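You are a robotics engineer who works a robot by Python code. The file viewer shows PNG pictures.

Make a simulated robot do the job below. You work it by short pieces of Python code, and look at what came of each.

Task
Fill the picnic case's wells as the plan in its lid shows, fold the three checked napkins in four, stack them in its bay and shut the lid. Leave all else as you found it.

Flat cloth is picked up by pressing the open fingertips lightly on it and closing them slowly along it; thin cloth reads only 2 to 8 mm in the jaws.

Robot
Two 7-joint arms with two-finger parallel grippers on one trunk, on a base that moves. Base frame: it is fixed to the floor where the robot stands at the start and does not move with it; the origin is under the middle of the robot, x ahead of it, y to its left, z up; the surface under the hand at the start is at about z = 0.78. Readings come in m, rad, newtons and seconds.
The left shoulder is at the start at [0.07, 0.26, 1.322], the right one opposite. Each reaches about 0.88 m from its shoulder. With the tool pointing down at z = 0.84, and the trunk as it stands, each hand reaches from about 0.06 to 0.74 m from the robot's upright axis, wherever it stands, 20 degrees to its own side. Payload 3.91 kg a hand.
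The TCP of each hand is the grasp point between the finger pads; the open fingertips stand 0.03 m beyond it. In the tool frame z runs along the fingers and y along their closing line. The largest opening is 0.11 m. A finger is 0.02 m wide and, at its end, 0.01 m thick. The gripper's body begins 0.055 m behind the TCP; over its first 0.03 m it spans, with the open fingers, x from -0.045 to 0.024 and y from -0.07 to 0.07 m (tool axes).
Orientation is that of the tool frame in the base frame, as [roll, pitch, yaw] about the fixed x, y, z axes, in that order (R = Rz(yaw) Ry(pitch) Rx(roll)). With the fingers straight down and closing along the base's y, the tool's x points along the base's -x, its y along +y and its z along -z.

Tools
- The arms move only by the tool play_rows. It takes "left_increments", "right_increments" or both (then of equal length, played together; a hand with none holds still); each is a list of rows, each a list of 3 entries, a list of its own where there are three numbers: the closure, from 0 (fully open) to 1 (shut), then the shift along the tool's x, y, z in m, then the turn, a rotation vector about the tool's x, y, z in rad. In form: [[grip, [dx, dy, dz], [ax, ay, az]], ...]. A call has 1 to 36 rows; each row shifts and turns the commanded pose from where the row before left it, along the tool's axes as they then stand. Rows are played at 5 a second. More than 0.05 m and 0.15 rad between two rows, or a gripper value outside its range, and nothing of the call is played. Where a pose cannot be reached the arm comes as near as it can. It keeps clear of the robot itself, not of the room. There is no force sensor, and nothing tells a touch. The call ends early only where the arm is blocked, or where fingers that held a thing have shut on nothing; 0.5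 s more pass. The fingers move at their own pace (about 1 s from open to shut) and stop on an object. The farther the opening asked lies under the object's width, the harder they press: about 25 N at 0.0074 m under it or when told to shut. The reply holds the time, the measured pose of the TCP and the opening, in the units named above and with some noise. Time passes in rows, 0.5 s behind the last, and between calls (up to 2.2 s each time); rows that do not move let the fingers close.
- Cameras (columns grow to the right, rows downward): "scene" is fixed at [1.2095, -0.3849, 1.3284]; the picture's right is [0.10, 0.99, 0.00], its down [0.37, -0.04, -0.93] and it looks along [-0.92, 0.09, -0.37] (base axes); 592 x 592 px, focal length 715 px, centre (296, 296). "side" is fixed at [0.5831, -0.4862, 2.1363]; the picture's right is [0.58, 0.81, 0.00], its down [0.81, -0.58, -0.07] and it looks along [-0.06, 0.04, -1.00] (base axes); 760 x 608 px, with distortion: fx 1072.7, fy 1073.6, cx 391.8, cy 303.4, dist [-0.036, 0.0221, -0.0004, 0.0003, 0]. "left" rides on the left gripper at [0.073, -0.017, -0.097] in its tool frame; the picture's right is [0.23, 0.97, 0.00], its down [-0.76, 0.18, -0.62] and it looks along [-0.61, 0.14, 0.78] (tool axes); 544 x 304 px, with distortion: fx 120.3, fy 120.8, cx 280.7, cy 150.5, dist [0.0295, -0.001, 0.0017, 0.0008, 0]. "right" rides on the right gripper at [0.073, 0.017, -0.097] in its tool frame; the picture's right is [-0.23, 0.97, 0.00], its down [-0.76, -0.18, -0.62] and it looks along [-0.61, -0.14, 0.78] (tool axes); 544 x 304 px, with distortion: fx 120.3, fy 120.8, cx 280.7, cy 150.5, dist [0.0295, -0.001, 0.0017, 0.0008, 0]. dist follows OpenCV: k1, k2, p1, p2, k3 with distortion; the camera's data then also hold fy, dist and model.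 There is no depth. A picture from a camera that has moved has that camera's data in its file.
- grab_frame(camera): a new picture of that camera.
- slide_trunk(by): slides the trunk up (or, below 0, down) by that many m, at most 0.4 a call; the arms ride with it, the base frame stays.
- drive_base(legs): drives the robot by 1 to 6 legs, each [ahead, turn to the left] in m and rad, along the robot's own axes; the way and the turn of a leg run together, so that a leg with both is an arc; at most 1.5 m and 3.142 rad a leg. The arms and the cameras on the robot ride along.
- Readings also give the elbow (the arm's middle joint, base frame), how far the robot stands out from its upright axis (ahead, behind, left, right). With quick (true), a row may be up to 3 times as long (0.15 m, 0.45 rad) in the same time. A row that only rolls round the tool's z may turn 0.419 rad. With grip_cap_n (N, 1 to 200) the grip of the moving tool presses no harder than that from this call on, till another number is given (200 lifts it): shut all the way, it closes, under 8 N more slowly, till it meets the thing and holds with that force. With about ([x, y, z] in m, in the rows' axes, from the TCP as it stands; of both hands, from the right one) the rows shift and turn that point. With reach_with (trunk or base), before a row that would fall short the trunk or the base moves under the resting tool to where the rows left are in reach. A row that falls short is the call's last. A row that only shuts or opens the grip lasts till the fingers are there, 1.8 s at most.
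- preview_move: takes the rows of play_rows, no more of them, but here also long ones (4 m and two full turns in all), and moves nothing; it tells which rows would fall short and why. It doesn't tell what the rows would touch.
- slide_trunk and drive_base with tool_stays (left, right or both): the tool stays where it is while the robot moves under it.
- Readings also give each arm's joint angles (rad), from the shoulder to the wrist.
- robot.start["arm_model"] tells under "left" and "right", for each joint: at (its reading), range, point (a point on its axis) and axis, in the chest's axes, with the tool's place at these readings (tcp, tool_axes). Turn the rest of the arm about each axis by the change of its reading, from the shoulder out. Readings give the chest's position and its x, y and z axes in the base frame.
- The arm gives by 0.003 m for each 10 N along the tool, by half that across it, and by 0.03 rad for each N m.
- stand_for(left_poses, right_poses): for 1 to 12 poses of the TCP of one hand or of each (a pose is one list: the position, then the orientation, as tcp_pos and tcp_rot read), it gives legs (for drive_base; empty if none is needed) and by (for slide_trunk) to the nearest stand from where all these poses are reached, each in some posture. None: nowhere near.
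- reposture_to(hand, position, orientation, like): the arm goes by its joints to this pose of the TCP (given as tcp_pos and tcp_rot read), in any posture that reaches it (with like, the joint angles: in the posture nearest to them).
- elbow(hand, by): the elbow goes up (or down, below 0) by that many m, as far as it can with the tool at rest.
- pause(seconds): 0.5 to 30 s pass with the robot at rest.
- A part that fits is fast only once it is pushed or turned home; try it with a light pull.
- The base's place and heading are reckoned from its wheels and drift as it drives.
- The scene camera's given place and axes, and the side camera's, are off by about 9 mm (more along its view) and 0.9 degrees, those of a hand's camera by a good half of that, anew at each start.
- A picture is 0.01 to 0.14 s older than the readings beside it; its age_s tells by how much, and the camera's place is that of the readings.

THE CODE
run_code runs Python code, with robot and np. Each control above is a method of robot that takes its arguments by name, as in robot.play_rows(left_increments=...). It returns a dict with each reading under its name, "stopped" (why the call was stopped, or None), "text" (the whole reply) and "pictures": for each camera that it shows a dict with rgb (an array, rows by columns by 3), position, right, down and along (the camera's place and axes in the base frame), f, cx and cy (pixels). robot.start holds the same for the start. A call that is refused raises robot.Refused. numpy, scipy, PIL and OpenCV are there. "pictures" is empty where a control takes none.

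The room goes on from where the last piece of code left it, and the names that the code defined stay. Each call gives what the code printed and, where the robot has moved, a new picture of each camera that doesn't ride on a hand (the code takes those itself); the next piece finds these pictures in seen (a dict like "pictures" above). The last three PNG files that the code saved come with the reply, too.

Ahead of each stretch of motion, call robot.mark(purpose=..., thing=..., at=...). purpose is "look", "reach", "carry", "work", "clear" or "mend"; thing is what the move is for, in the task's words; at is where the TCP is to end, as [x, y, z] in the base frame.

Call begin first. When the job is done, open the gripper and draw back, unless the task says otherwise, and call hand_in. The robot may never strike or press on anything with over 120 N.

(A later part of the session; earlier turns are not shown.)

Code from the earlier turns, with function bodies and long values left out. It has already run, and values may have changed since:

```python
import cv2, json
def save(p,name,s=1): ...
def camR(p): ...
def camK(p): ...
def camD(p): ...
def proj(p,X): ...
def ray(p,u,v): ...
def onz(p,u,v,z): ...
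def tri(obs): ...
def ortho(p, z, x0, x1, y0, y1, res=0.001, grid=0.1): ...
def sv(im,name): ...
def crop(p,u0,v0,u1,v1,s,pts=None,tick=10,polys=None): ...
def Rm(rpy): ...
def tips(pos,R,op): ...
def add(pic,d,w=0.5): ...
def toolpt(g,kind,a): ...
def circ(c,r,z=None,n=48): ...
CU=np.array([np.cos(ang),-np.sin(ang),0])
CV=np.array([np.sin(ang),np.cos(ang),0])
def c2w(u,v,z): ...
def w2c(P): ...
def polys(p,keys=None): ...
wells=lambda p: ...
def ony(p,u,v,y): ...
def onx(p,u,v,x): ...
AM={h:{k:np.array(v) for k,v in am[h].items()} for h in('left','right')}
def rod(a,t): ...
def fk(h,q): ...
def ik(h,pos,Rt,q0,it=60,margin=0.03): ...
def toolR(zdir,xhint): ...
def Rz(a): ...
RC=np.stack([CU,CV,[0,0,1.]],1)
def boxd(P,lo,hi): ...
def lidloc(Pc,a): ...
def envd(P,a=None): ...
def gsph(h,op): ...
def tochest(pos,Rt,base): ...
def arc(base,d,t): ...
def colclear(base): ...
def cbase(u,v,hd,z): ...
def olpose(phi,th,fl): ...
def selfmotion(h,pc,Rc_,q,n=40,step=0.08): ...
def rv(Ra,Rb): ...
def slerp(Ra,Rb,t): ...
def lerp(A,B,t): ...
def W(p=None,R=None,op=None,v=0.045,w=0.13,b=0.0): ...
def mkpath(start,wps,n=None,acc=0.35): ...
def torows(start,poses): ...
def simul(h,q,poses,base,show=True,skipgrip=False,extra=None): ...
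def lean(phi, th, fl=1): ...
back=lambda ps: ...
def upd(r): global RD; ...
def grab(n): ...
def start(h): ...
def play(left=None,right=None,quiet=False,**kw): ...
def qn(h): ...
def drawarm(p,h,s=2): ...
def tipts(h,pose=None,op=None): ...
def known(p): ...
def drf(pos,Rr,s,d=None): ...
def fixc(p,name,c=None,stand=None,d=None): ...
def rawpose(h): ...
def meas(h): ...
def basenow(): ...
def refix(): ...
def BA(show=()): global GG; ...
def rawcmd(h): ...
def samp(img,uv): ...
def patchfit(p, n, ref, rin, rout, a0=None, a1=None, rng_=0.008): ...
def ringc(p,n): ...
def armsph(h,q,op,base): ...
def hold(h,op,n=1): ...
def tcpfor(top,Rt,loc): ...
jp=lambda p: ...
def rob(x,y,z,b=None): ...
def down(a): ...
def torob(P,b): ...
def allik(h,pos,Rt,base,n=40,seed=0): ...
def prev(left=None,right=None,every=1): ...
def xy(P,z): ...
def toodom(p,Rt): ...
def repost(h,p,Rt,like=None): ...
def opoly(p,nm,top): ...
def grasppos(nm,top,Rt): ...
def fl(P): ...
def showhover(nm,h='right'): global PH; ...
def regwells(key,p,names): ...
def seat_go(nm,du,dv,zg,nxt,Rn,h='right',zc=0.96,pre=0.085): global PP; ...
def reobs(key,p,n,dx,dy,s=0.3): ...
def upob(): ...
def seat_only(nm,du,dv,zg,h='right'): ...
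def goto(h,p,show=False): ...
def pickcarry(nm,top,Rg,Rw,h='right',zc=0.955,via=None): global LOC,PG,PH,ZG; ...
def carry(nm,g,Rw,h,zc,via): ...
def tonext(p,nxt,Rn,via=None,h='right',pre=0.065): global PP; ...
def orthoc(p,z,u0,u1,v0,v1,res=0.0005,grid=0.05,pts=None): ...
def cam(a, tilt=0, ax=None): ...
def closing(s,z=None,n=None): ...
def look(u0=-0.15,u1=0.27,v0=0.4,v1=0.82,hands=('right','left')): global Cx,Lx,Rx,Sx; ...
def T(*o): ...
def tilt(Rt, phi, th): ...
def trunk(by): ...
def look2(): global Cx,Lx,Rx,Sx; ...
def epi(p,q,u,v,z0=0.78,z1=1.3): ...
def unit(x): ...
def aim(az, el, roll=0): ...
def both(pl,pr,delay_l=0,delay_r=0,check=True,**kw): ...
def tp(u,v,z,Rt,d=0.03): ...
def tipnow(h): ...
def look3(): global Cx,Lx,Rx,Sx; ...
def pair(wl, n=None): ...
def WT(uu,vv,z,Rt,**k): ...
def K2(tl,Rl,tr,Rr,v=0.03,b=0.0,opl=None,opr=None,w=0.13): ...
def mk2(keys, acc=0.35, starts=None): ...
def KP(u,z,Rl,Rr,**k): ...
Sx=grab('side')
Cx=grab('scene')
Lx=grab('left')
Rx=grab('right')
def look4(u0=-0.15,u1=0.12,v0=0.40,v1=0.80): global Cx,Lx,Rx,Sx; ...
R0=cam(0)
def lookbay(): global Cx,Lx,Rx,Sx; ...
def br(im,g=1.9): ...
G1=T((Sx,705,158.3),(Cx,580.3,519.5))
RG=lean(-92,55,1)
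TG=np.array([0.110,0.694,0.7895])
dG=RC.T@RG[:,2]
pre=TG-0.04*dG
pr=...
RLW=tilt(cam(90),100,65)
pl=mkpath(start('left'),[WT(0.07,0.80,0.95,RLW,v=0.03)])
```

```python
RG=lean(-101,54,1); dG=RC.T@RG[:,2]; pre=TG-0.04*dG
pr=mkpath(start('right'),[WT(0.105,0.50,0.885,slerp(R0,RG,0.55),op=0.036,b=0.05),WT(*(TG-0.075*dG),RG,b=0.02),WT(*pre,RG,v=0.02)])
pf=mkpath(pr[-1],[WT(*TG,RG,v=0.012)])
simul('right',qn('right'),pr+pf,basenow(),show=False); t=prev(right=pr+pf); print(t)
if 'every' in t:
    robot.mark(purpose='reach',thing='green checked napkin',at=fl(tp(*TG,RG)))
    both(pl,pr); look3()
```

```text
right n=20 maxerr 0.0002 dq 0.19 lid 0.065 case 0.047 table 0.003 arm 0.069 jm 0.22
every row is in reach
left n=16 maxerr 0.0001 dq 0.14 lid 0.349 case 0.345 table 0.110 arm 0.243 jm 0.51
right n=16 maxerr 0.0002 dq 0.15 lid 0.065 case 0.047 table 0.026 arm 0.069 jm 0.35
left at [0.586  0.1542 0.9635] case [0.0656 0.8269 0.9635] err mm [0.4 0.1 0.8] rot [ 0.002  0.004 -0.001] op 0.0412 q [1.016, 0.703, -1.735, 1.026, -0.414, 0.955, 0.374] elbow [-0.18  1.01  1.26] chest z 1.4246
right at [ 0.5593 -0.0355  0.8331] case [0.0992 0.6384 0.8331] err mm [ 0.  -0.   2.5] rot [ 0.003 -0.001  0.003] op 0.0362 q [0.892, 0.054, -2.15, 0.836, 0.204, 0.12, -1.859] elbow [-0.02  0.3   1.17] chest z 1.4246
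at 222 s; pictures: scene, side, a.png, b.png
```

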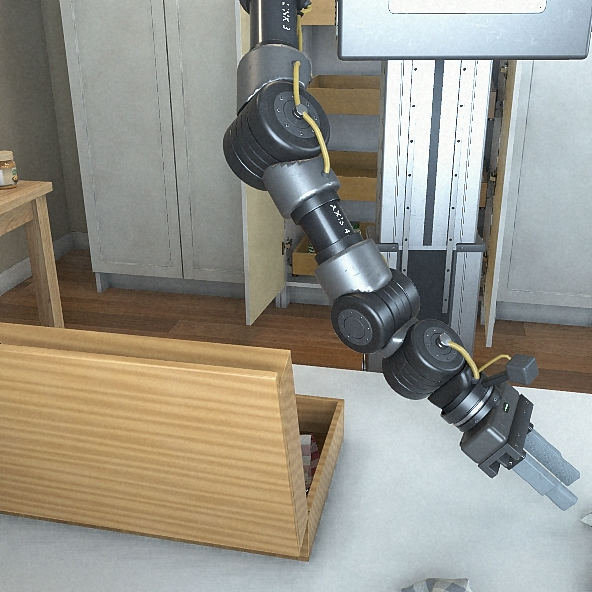

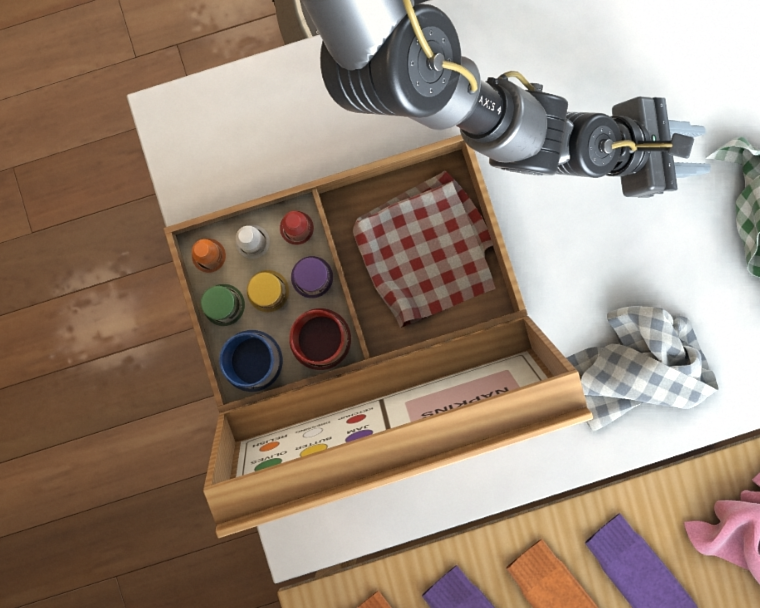

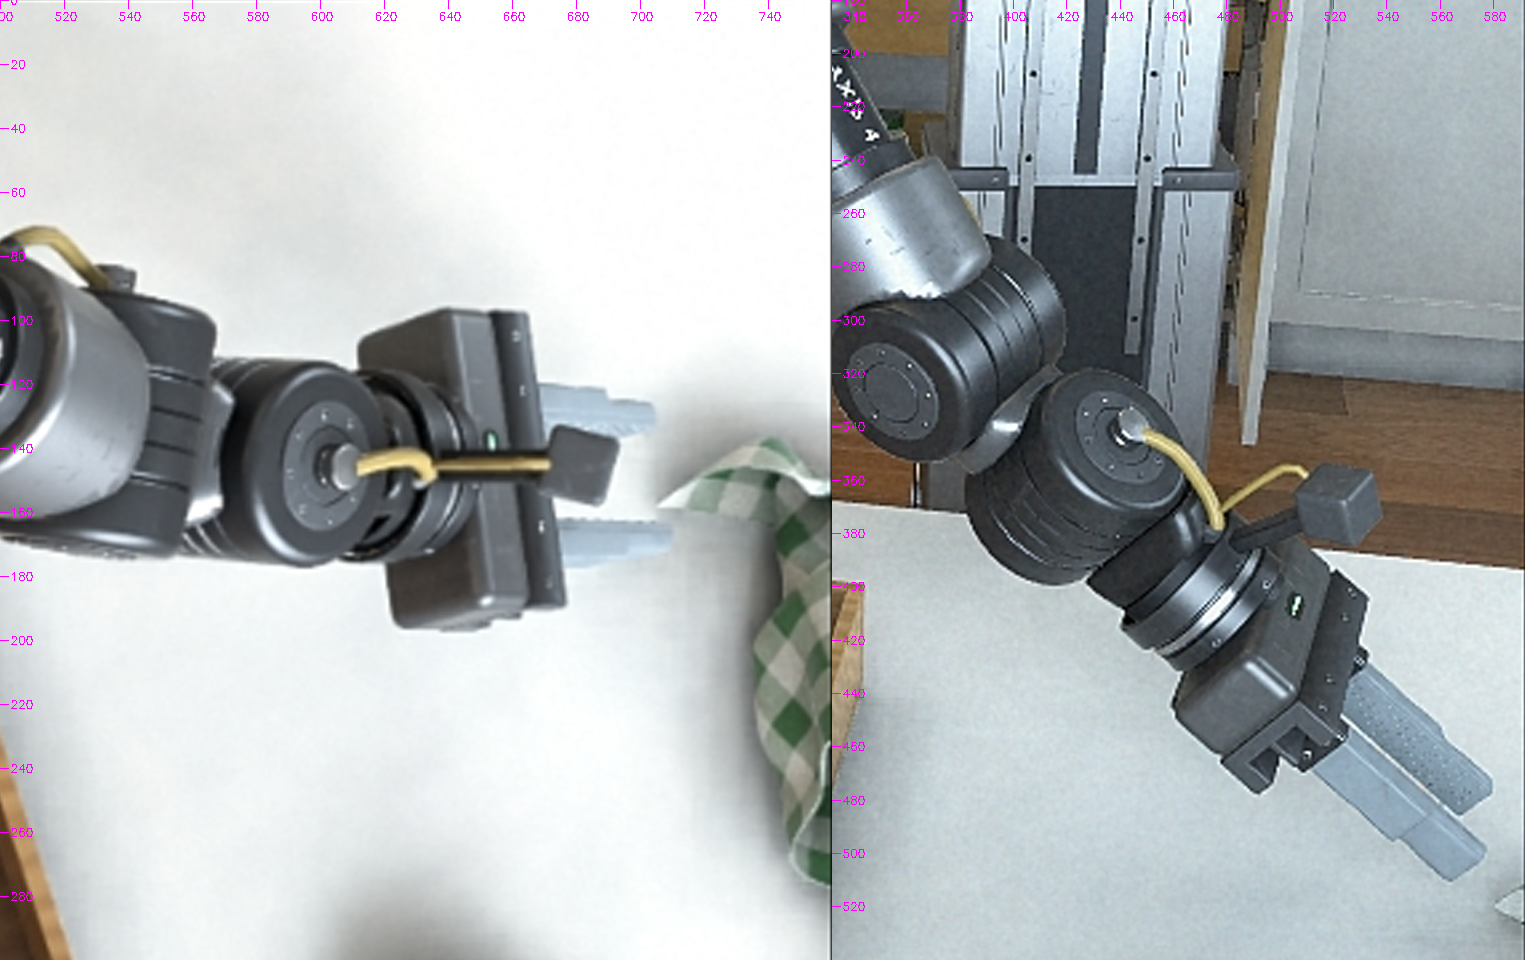

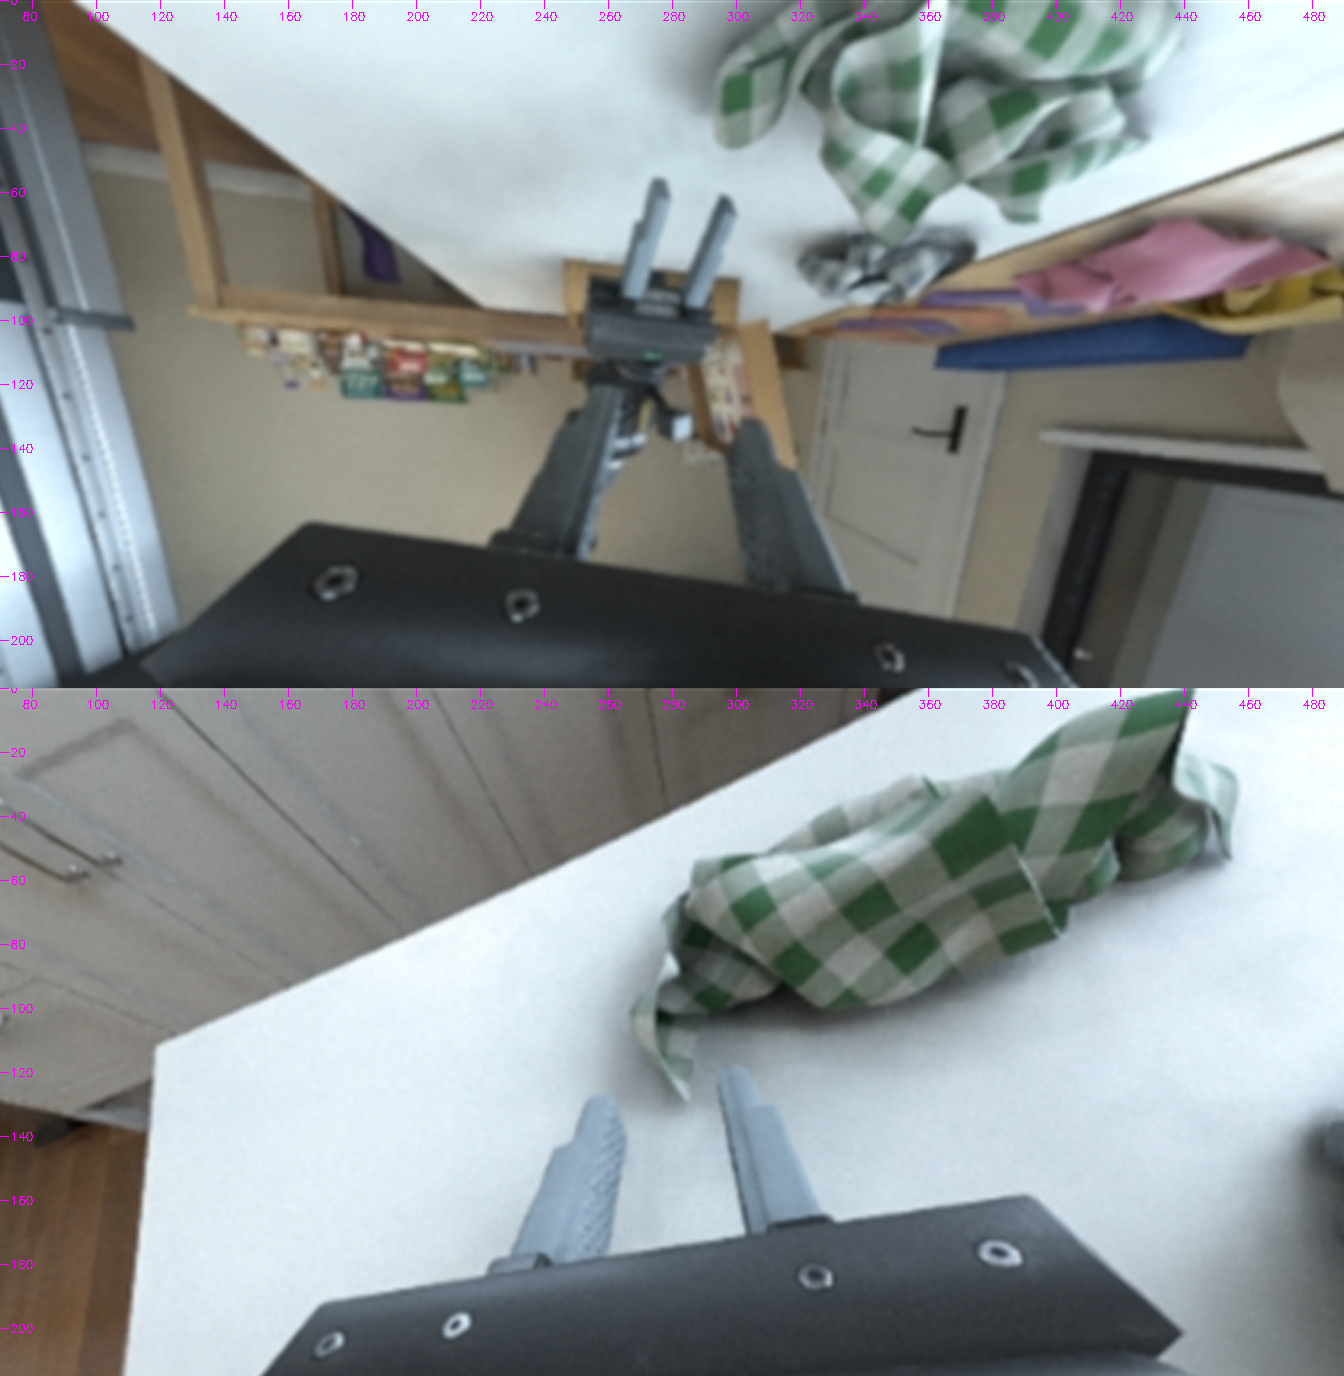

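```python
TG2=np.array([0.110,0.695,0.7880])
p=mkpath(start('right'),[WT(*TG2,RG,v=0.014)])
p+=[(p[-1][0],RG,o) for o in (0.026,0.014,0.0,0.0)]
play(right=p); print(tipnow('right'))
look3(); sv(np.hstack([crop(Sx,670,110,760,210,7,tick=10),crop(Rx,230,70,330,170,7,tick=10)]),'a.png')
```

```text
right at [ 0.5751 -0.0066  0.8081] case [0.1052 0.6708 0.8081] err mm [-0.3 -0.3  2.5] rot [-0.004  0.001  0.002] op 0.0017 q [0.757, -0.161, -2.11, 0.347, 0.185, 0.353, -1.852] elbow [-0.07  0.37  1.14] chest z 1.4246
[0.10996744 0.69460608 0.79047914]
at 225 s; pictures: scene, side, b.png, a.png
```

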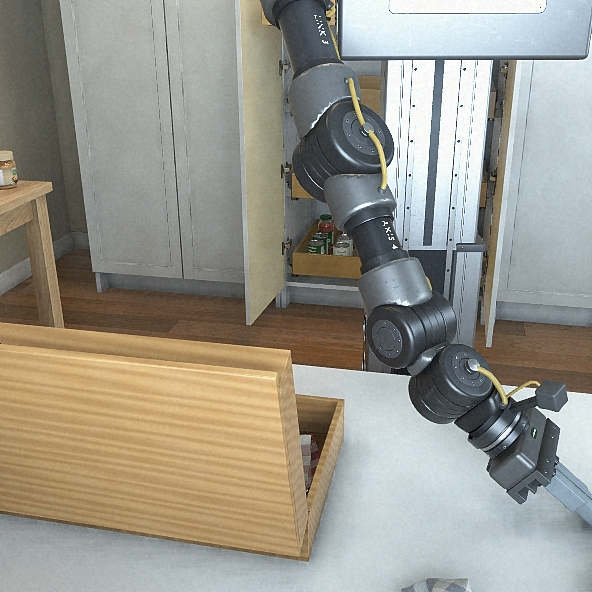

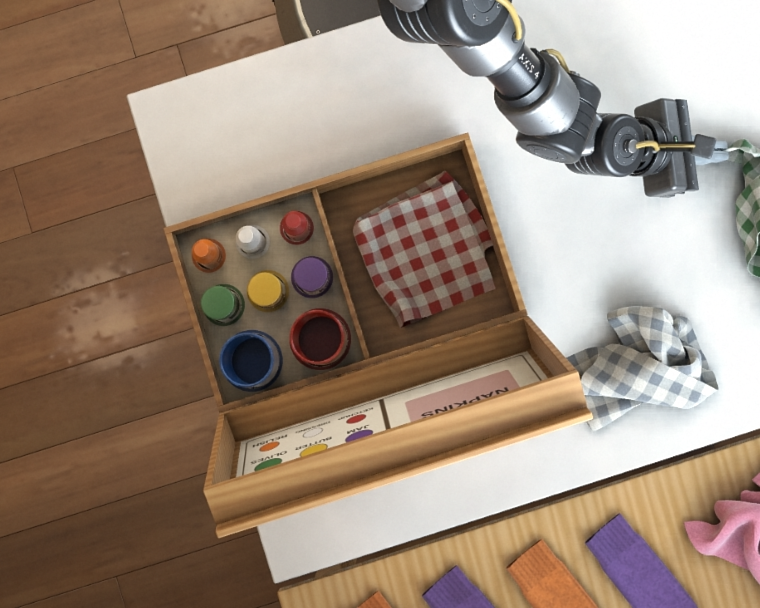

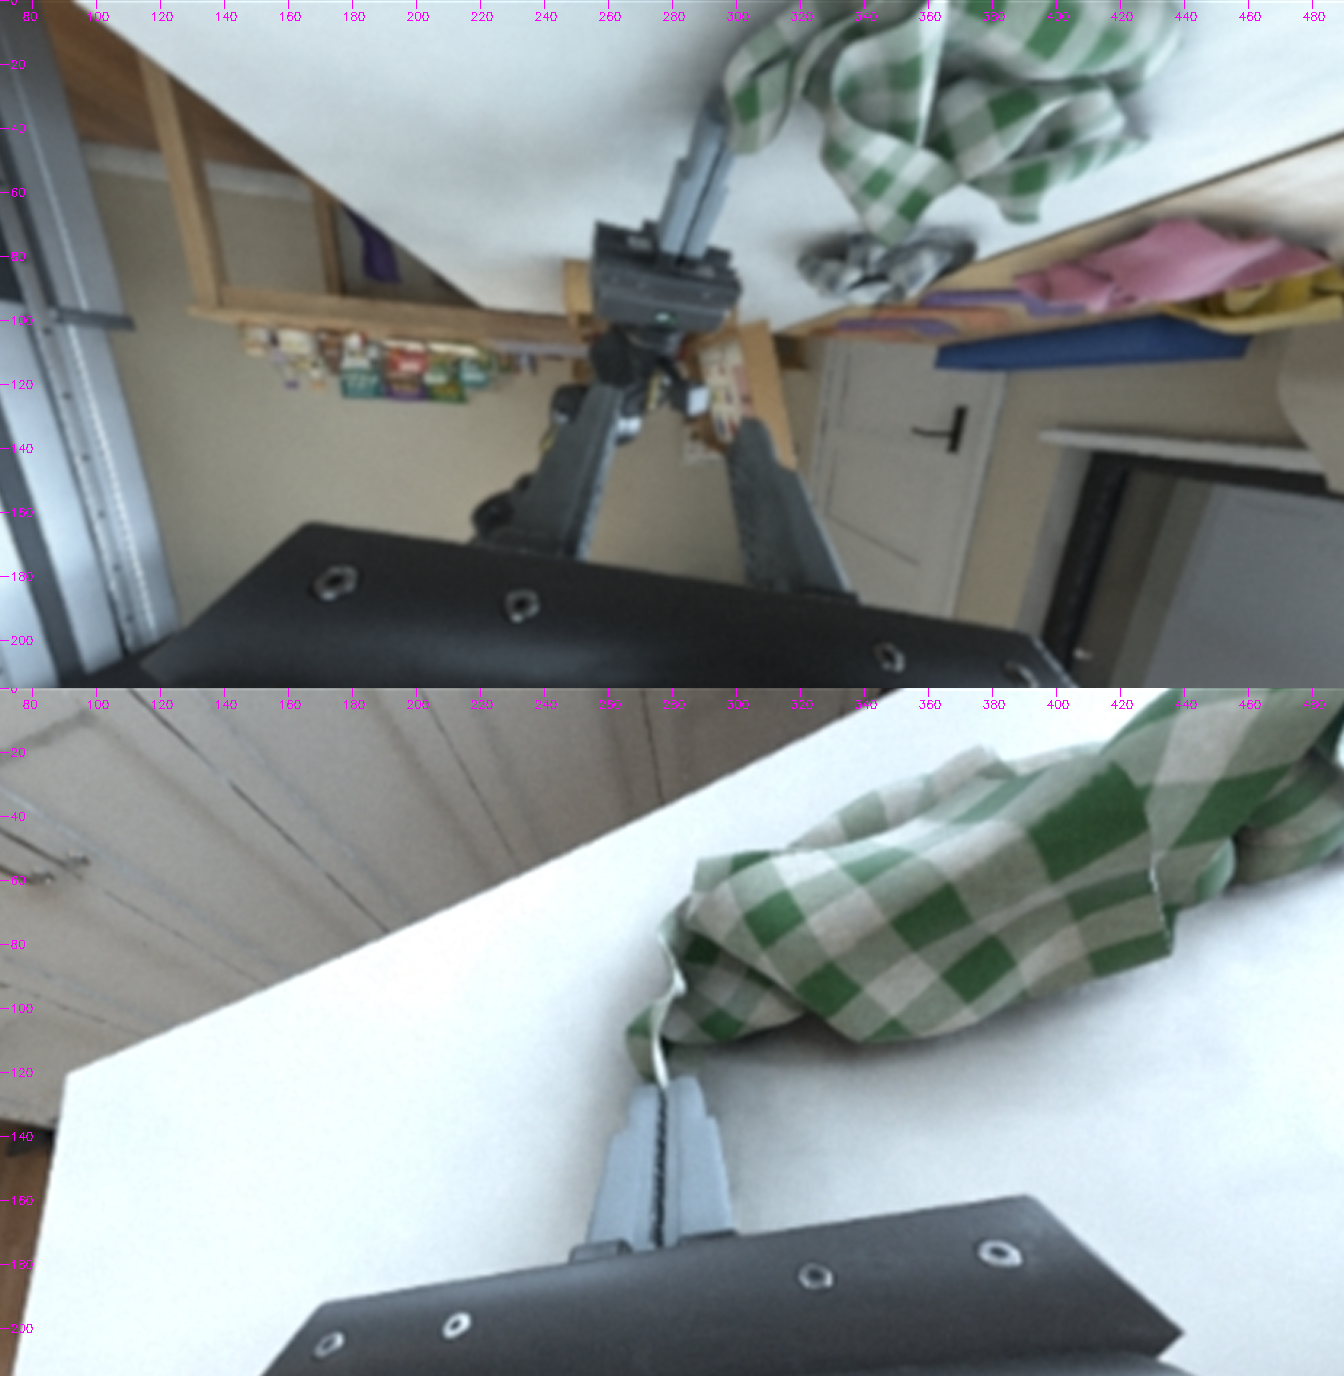

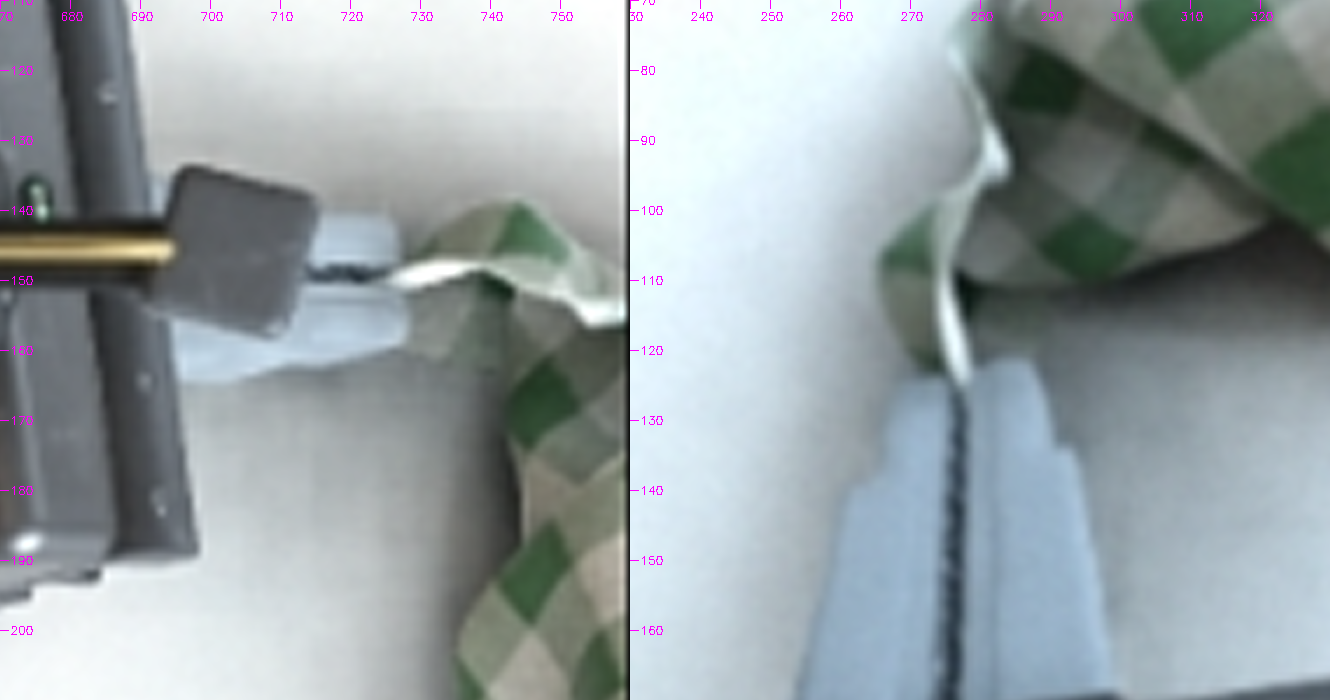

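```python
RH=lean(-112,35,1)
p=mkpath(start('right'),[WT(0.115,0.675,0.88,RG,v=0.02,b=0.04),WT(0.125,0.63,1.08,slerp(RG,RH,0.7),v=0.03,b=0.06),WT(0.11,0.58,1.21,RH,v=0.025)])
robot.mark(purpose='work',thing='green checked napkin',at=fl(p[-1][0]))
goto('right',p,show=True); look3()
```

```text
0 [0.106 0.668 0.819] [ 0.82 -0.09 -2.14  0.53  0.19  0.26 -1.83] [0.    0.179 0.189 0.134 0.014 0.082 0.307]
3 [0.109 0.656 0.875] [ 1.    0.07 -2.15  0.98  0.16  0.03 -1.82] [0.    0.121 0.188 0.154 0.071 0.115 0.413]
6 [0.113 0.641 0.949] [ 1.18  0.19 -2.13  1.34  0.02 -0.17 -1.74] [0.    0.118 0.191 0.2   0.144 0.162 0.436]
9 [0.116 0.625 1.033] [ 1.39  0.25 -2.07  1.61 -0.22 -0.31 -1.53] [0.    0.086 0.202 0.258 0.226 0.2   0.491]
12 [0.116 0.606 1.112] [ 1.58  0.29 -2.02  1.78 -0.46 -0.33 -1.29] [0.    0.077 0.219 0.322 0.304 0.253 0.551]
15 [0.11  0.584 1.18 ] [ 1.75  0.33 -1.97  1.91 -0.63 -0.27 -1.09] [0.    0.061 0.248 0.372 0.372 0.303 0.598]
18 [0.104 0.564 1.235] [ 1.89  0.36 -1.93  1.99 -0.73 -0.19 -0.96] [0.    0.027 0.283 0.409 0.425 0.35  0.521]
right n=19 maxerr 0.0002 dq 0.20 lid 0.188 case 0.134 table 0.014 arm 0.082 jm 0.31
right at [ 0.5401 -0.1091  1.2358] case [0.1039 0.5625 1.2358] err mm [-0.2 -1.6  1.2] rot [ 0.001  0.005 -0.003] op 0.0017 q [1.822, 0.386, -1.824, 1.991, -0.822, -0.202, -0.988] elbow [0.07 0.19 1.51] chest z 1.4248
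at 230 s; pictures: scene, side, a.png, b.png
```

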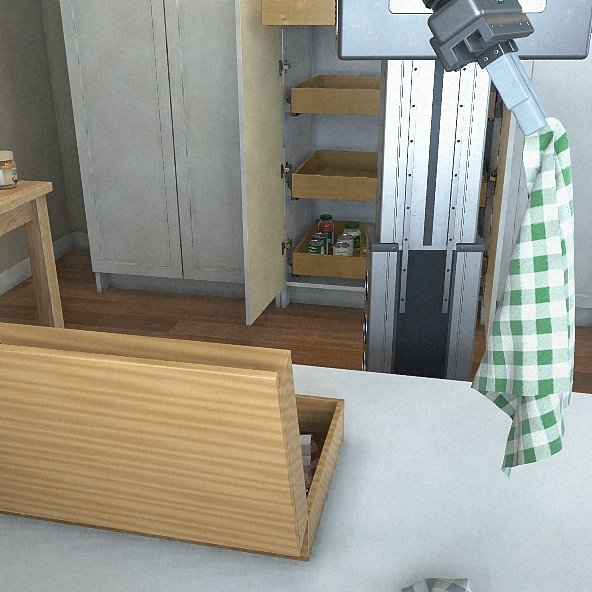

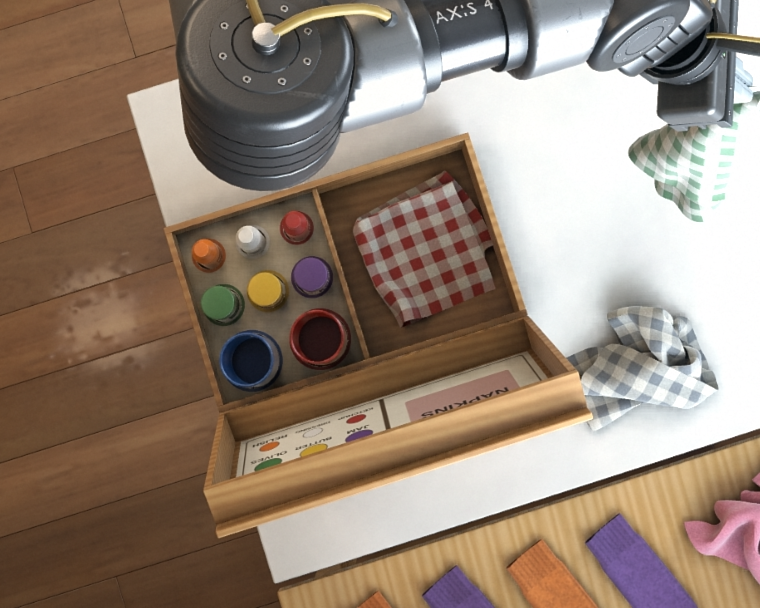

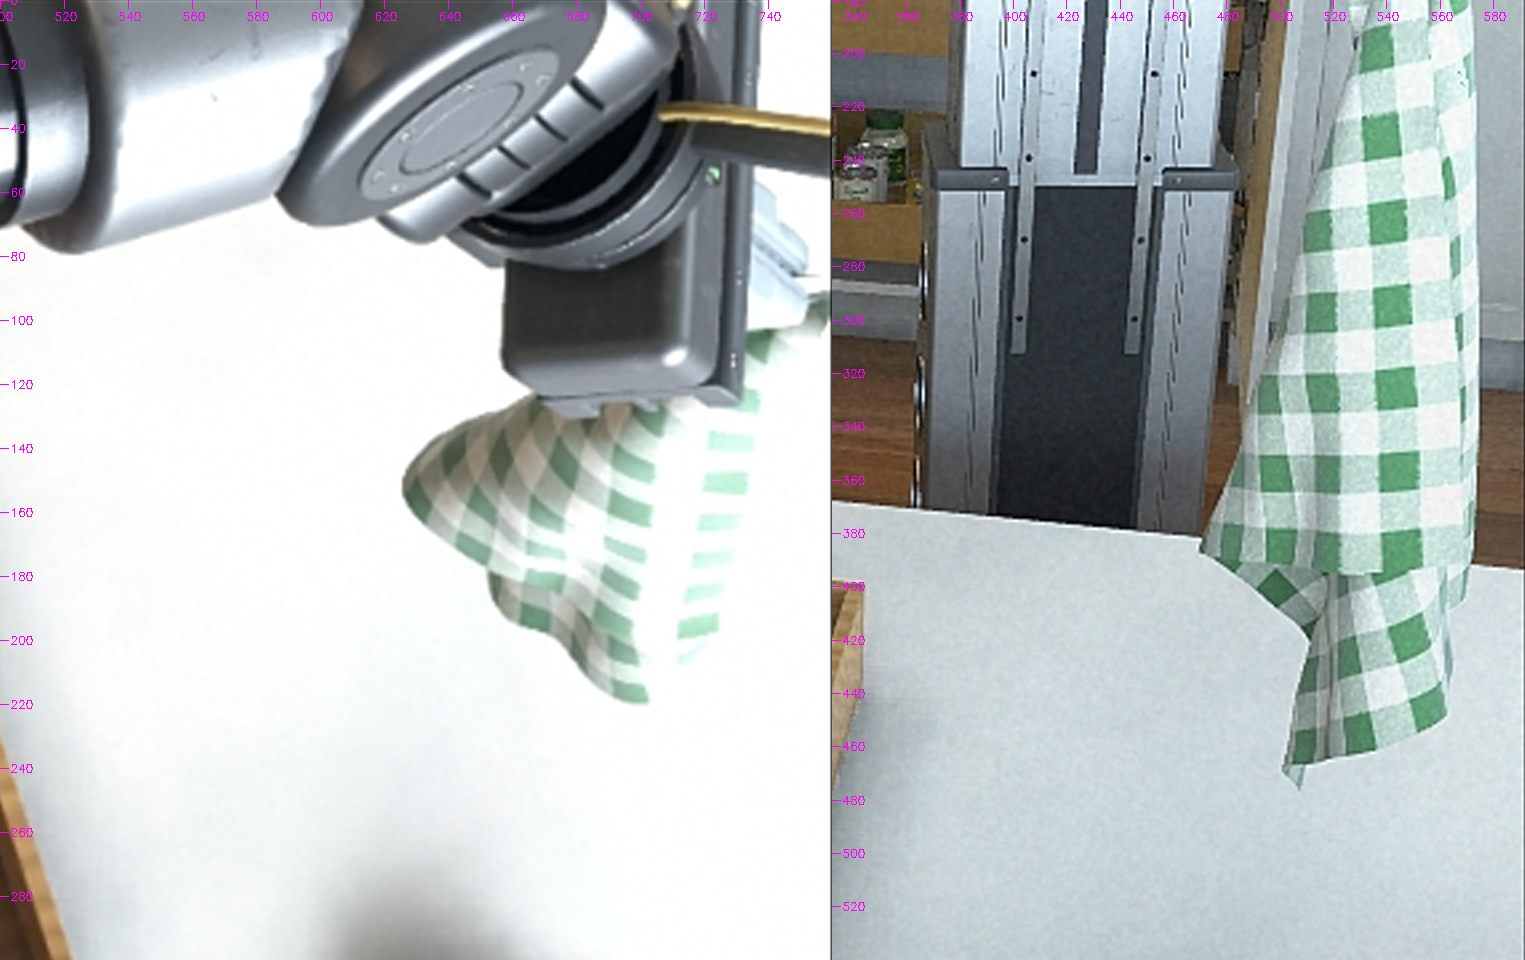

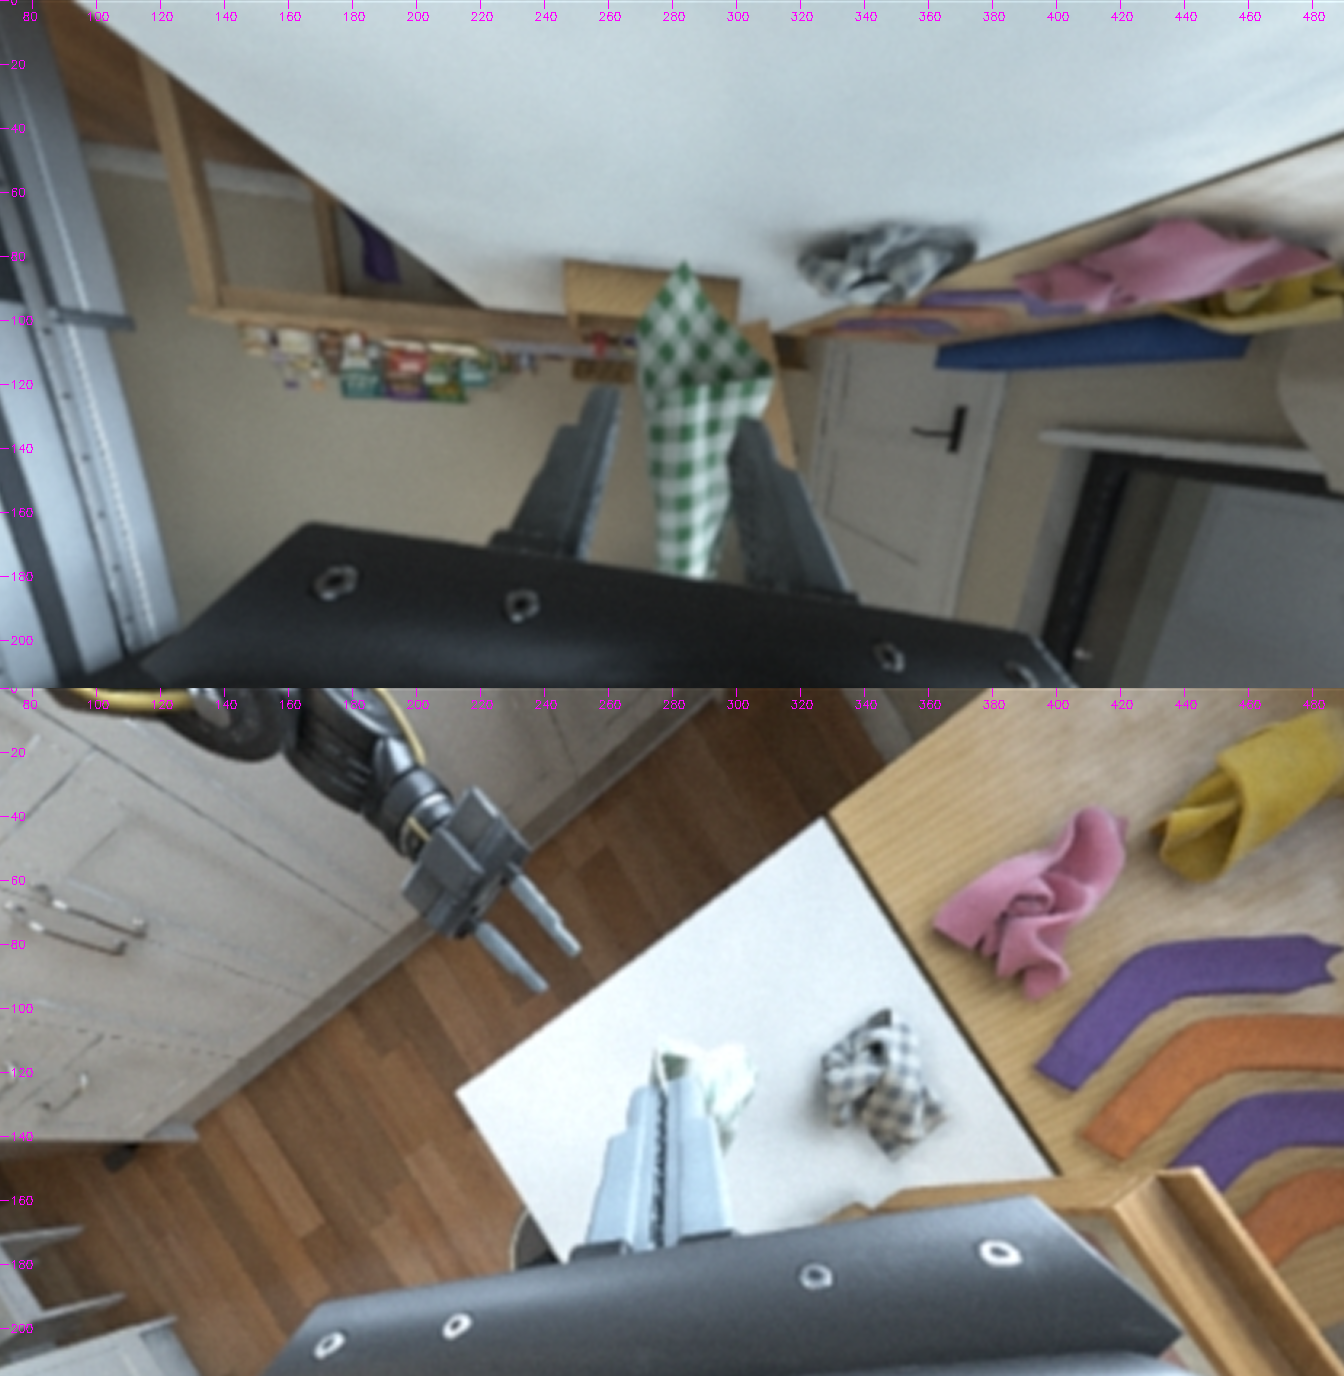

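```python
sv(np.hstack([crop(Cx,460,100,592,300,5.5,tick=10),crop(Cx,460,290,592,490,5.5,tick=10)]),'a.png')
im=crop(Sx,615,85,760,230,7,tick=10); sv(np.clip(255*(im/255.)**2.2,0,255).astype(np.uint8),'b.png')
sv(crop(Lx,255,72,325,188,10,tick=10),'c.png')
```

```text
at 230 s; pictures: a.png, b.png, c.png
```

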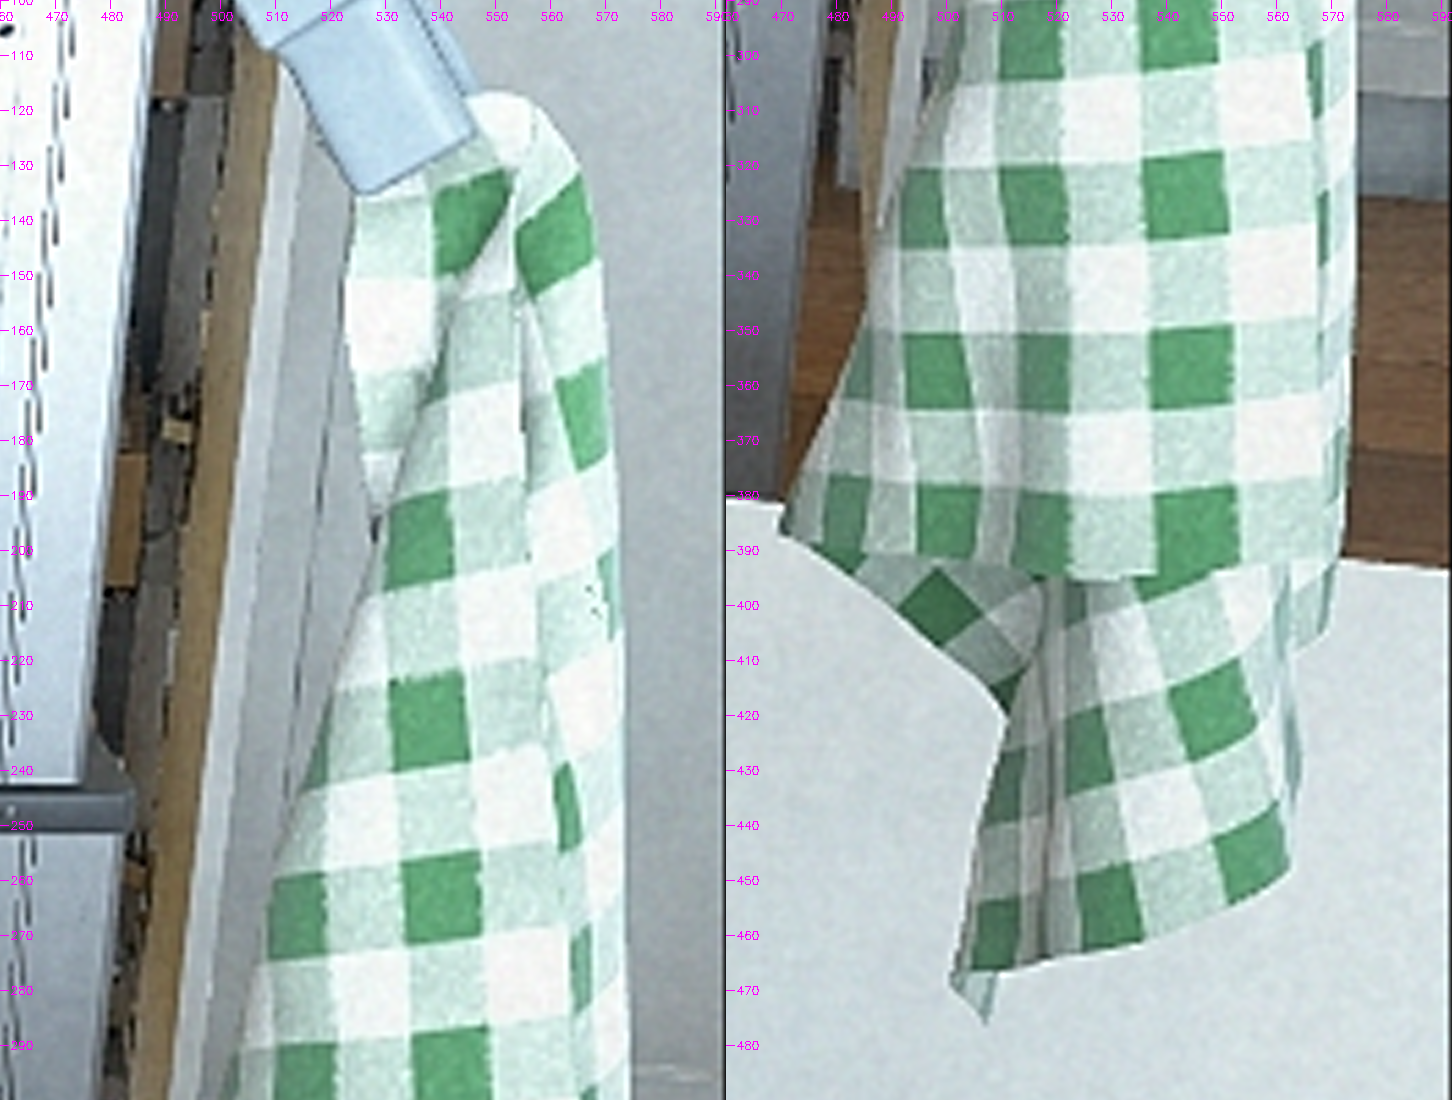

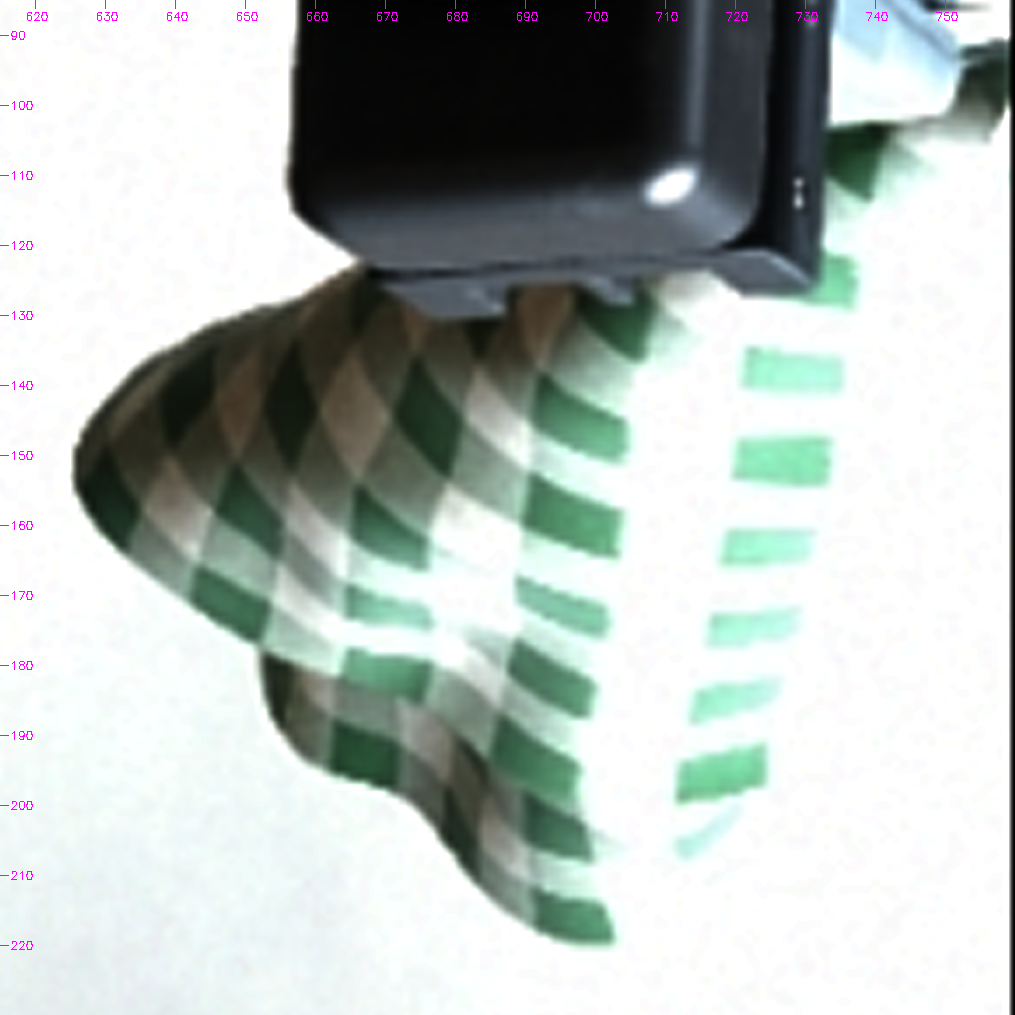

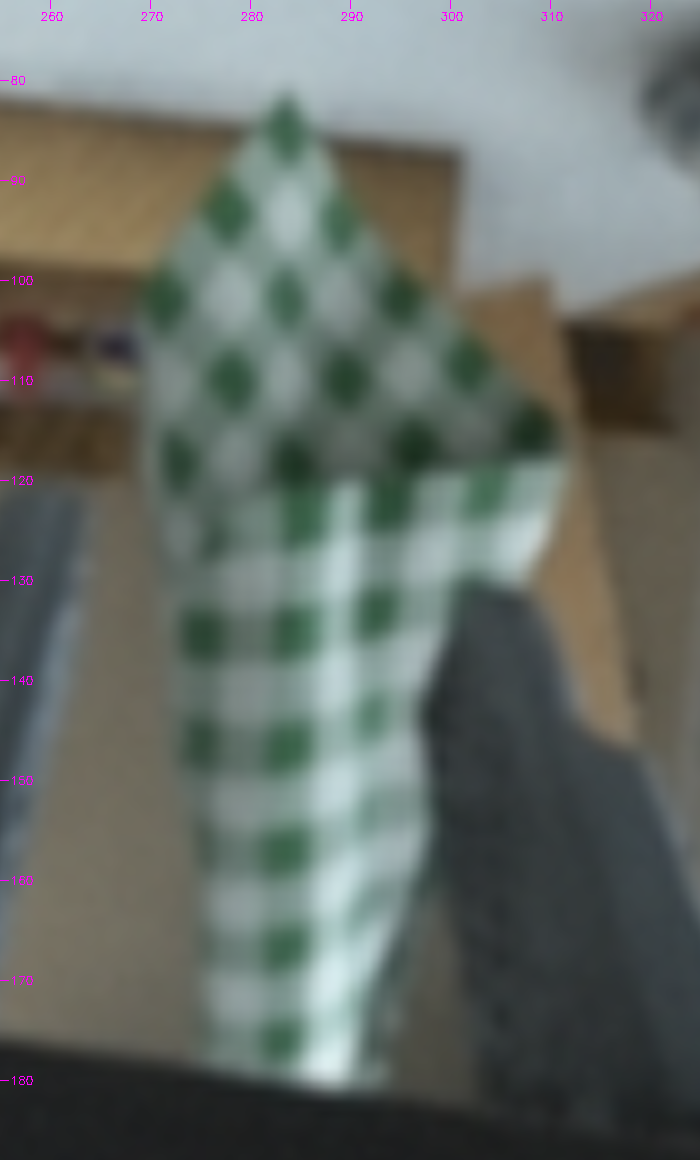

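```python
def rayz(p,u,v,zs):
    return [np.round(w2c(onz(p,u,v,z)),3).tolist() for z in zs]
print('front sheet'); T((Sx,626,152),(Cx,469.5,386.5)); T((Sx,652,177),(Cx,505,392)); T((Sx,663.5,181),(Cx,512,393)); T((Sx,676,183),(Cx,523,394.5)); T((Sx,686,191),(Cx,538,394.5)); T((Sx,697,199),(Cx,554,394))
print('flute'); T((Sx,703,219.5),(Cx,562,447)); T((Sx,703,219.5),(Lx,310.5,114)); T((Cx,562,447),(Lx,310.5,114));T((Cx,568,406),(Lx,311,118))
print('low'); T((Cx,507,476),(Lx,283.5,81))
T((Sx,712,207),(Lx,305,118.5))
for q in [(277,121),(275.5,121.5),(287,120),(296,119)]:
    o,d=Lx['position'],ray(Lx,*q); d=d[1] if isinstance(d,tuple) else d
    print(q,[np.round(w2c(o+d*((vv-w2c(o)[1])/(d@CV))),3).tolist() for vv in (0.63,0.61,0.59)])
```

```text
front sheet
[0.0932 0.5405 0.9293] [[0.2, -0.1], [-0.2, 0.0]]
[0.1301 0.5654 0.9445] [[8.6, -3.5], [-9.9, 1.7]]
[0.139  0.573  0.9496] [[7.2, -2.9], [-8.4, 1.4]]
[0.1458 0.5837 0.9532] [[6.6, -2.6], [-7.7, 1.3]]
[0.1583 0.5928 0.9609] [[9.8, -3.6], [-11.6, 1.9]]
[0.1713 0.6021 0.9695] [[12.8, -4.4], [-15.4, 2.5]]
flute
[0.1922 0.614  0.9253] [[11.4, -3.9], [-14.3, 2.0]]
[0.1914 0.6047 0.9105] [[-0.2, -0.2], [0.1, 0.0]]
[0.1769 0.631  0.9156] [[1.0, 3.5], [-1.0, 1.0]]
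[0.1664 0.6382 0.9387] [[4.8, 19.3], [-5.1, 6.0]]
low
[0.1113 0.5901 0.8307] [[0.1, 0.3], [-0.1, 0.1]]
[0.1776 0.6131 0.9241] [[-2.8, -3.2], [1.8, 0.2]]
(277, 121) [[0.092, 0.63, 0.935], [0.095, 0.61, 0.934], [0.098, 0.59, 0.934]]
(275.5, 121.5) [[0.088, 0.63, 0.936], [0.091, 0.61, 0.936], [0.094, 0.59, 0.935]]
(287, 120) [[0.118, 0.63, 0.931], [0.122, 0.61, 0.93], [0.127, 0.59, 0.93]]
(296, 119) [[0.141, 0.63, 0.927], [0.148, 0.61, 0.926], [0.154, 0.59, 0.926]]
at 230 s; pictures: none, as the robot has not moved
```

```python
def rayline(p,u,v,axis,vals):
    o=p['position']; d=ray(p,u,v); d=d[1] if isinstance(d,tuple) else d
    A=[CU,CV,np.array([0,0,1.])][axis]; return np.array([o+d*((x-w2c(o)[axis])/(d@A)) for x in vals])
pts=[(477,389),(494,391),(505,392),(512,393),(523,394.5),(538,394.5),(554,394),(567,393),(568,405),(562,447)]
us=np.arange(0.06,0.221,0.02)
Ls=[rayline(Cx,*q,0,us) for q in pts]
im=crop(Sx,615,110,760,230,8,tick=10); im=np.clip(255*(im/255.)**2.0,0,255).astype(np.uint8)
for q,L in zip(pts,Ls):
    uv=(proj(Sx,L)-[615,110])*8
    cv2.polylines(im,[uv.astype(np.int32)],False,(255,0,0),1,cv2.LINE_AA)
    for a in uv: cv2.circle(im,tuple(int(x) for x in a),2,(0,0,255),-1)
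    cv2.putText(im,str(q[0]),tuple(int(x) for x in uv[-1]),0,0.4,(255,0,0),1)
sv(im,'a.png')
im=crop(Lx,255,95,325,150,14,tick=10)
for q,L in zip(pts[-4:],Ls[-4:]):
    uv=(proj(Lx,L)-[255,95])*14
    cv2.polylines(im,[uv.astype(np.int32)],False,(255,0,0),1,cv2.LINE_AA)
    for a in uv: cv2.circle(im,tuple(int(x) for x in a),2,(0,0,255),-1)
    cv2.putText(im,str(q),tuple(int(x) for x in uv[0]),0,0.4,(255,0,0),1)
sv(im,'b.png')
sv(crop(Cx,535,350,585,460,10,tick=10),'c.png')
```

```text
at 230 s; pictures: a.png, b.png, c.png
```

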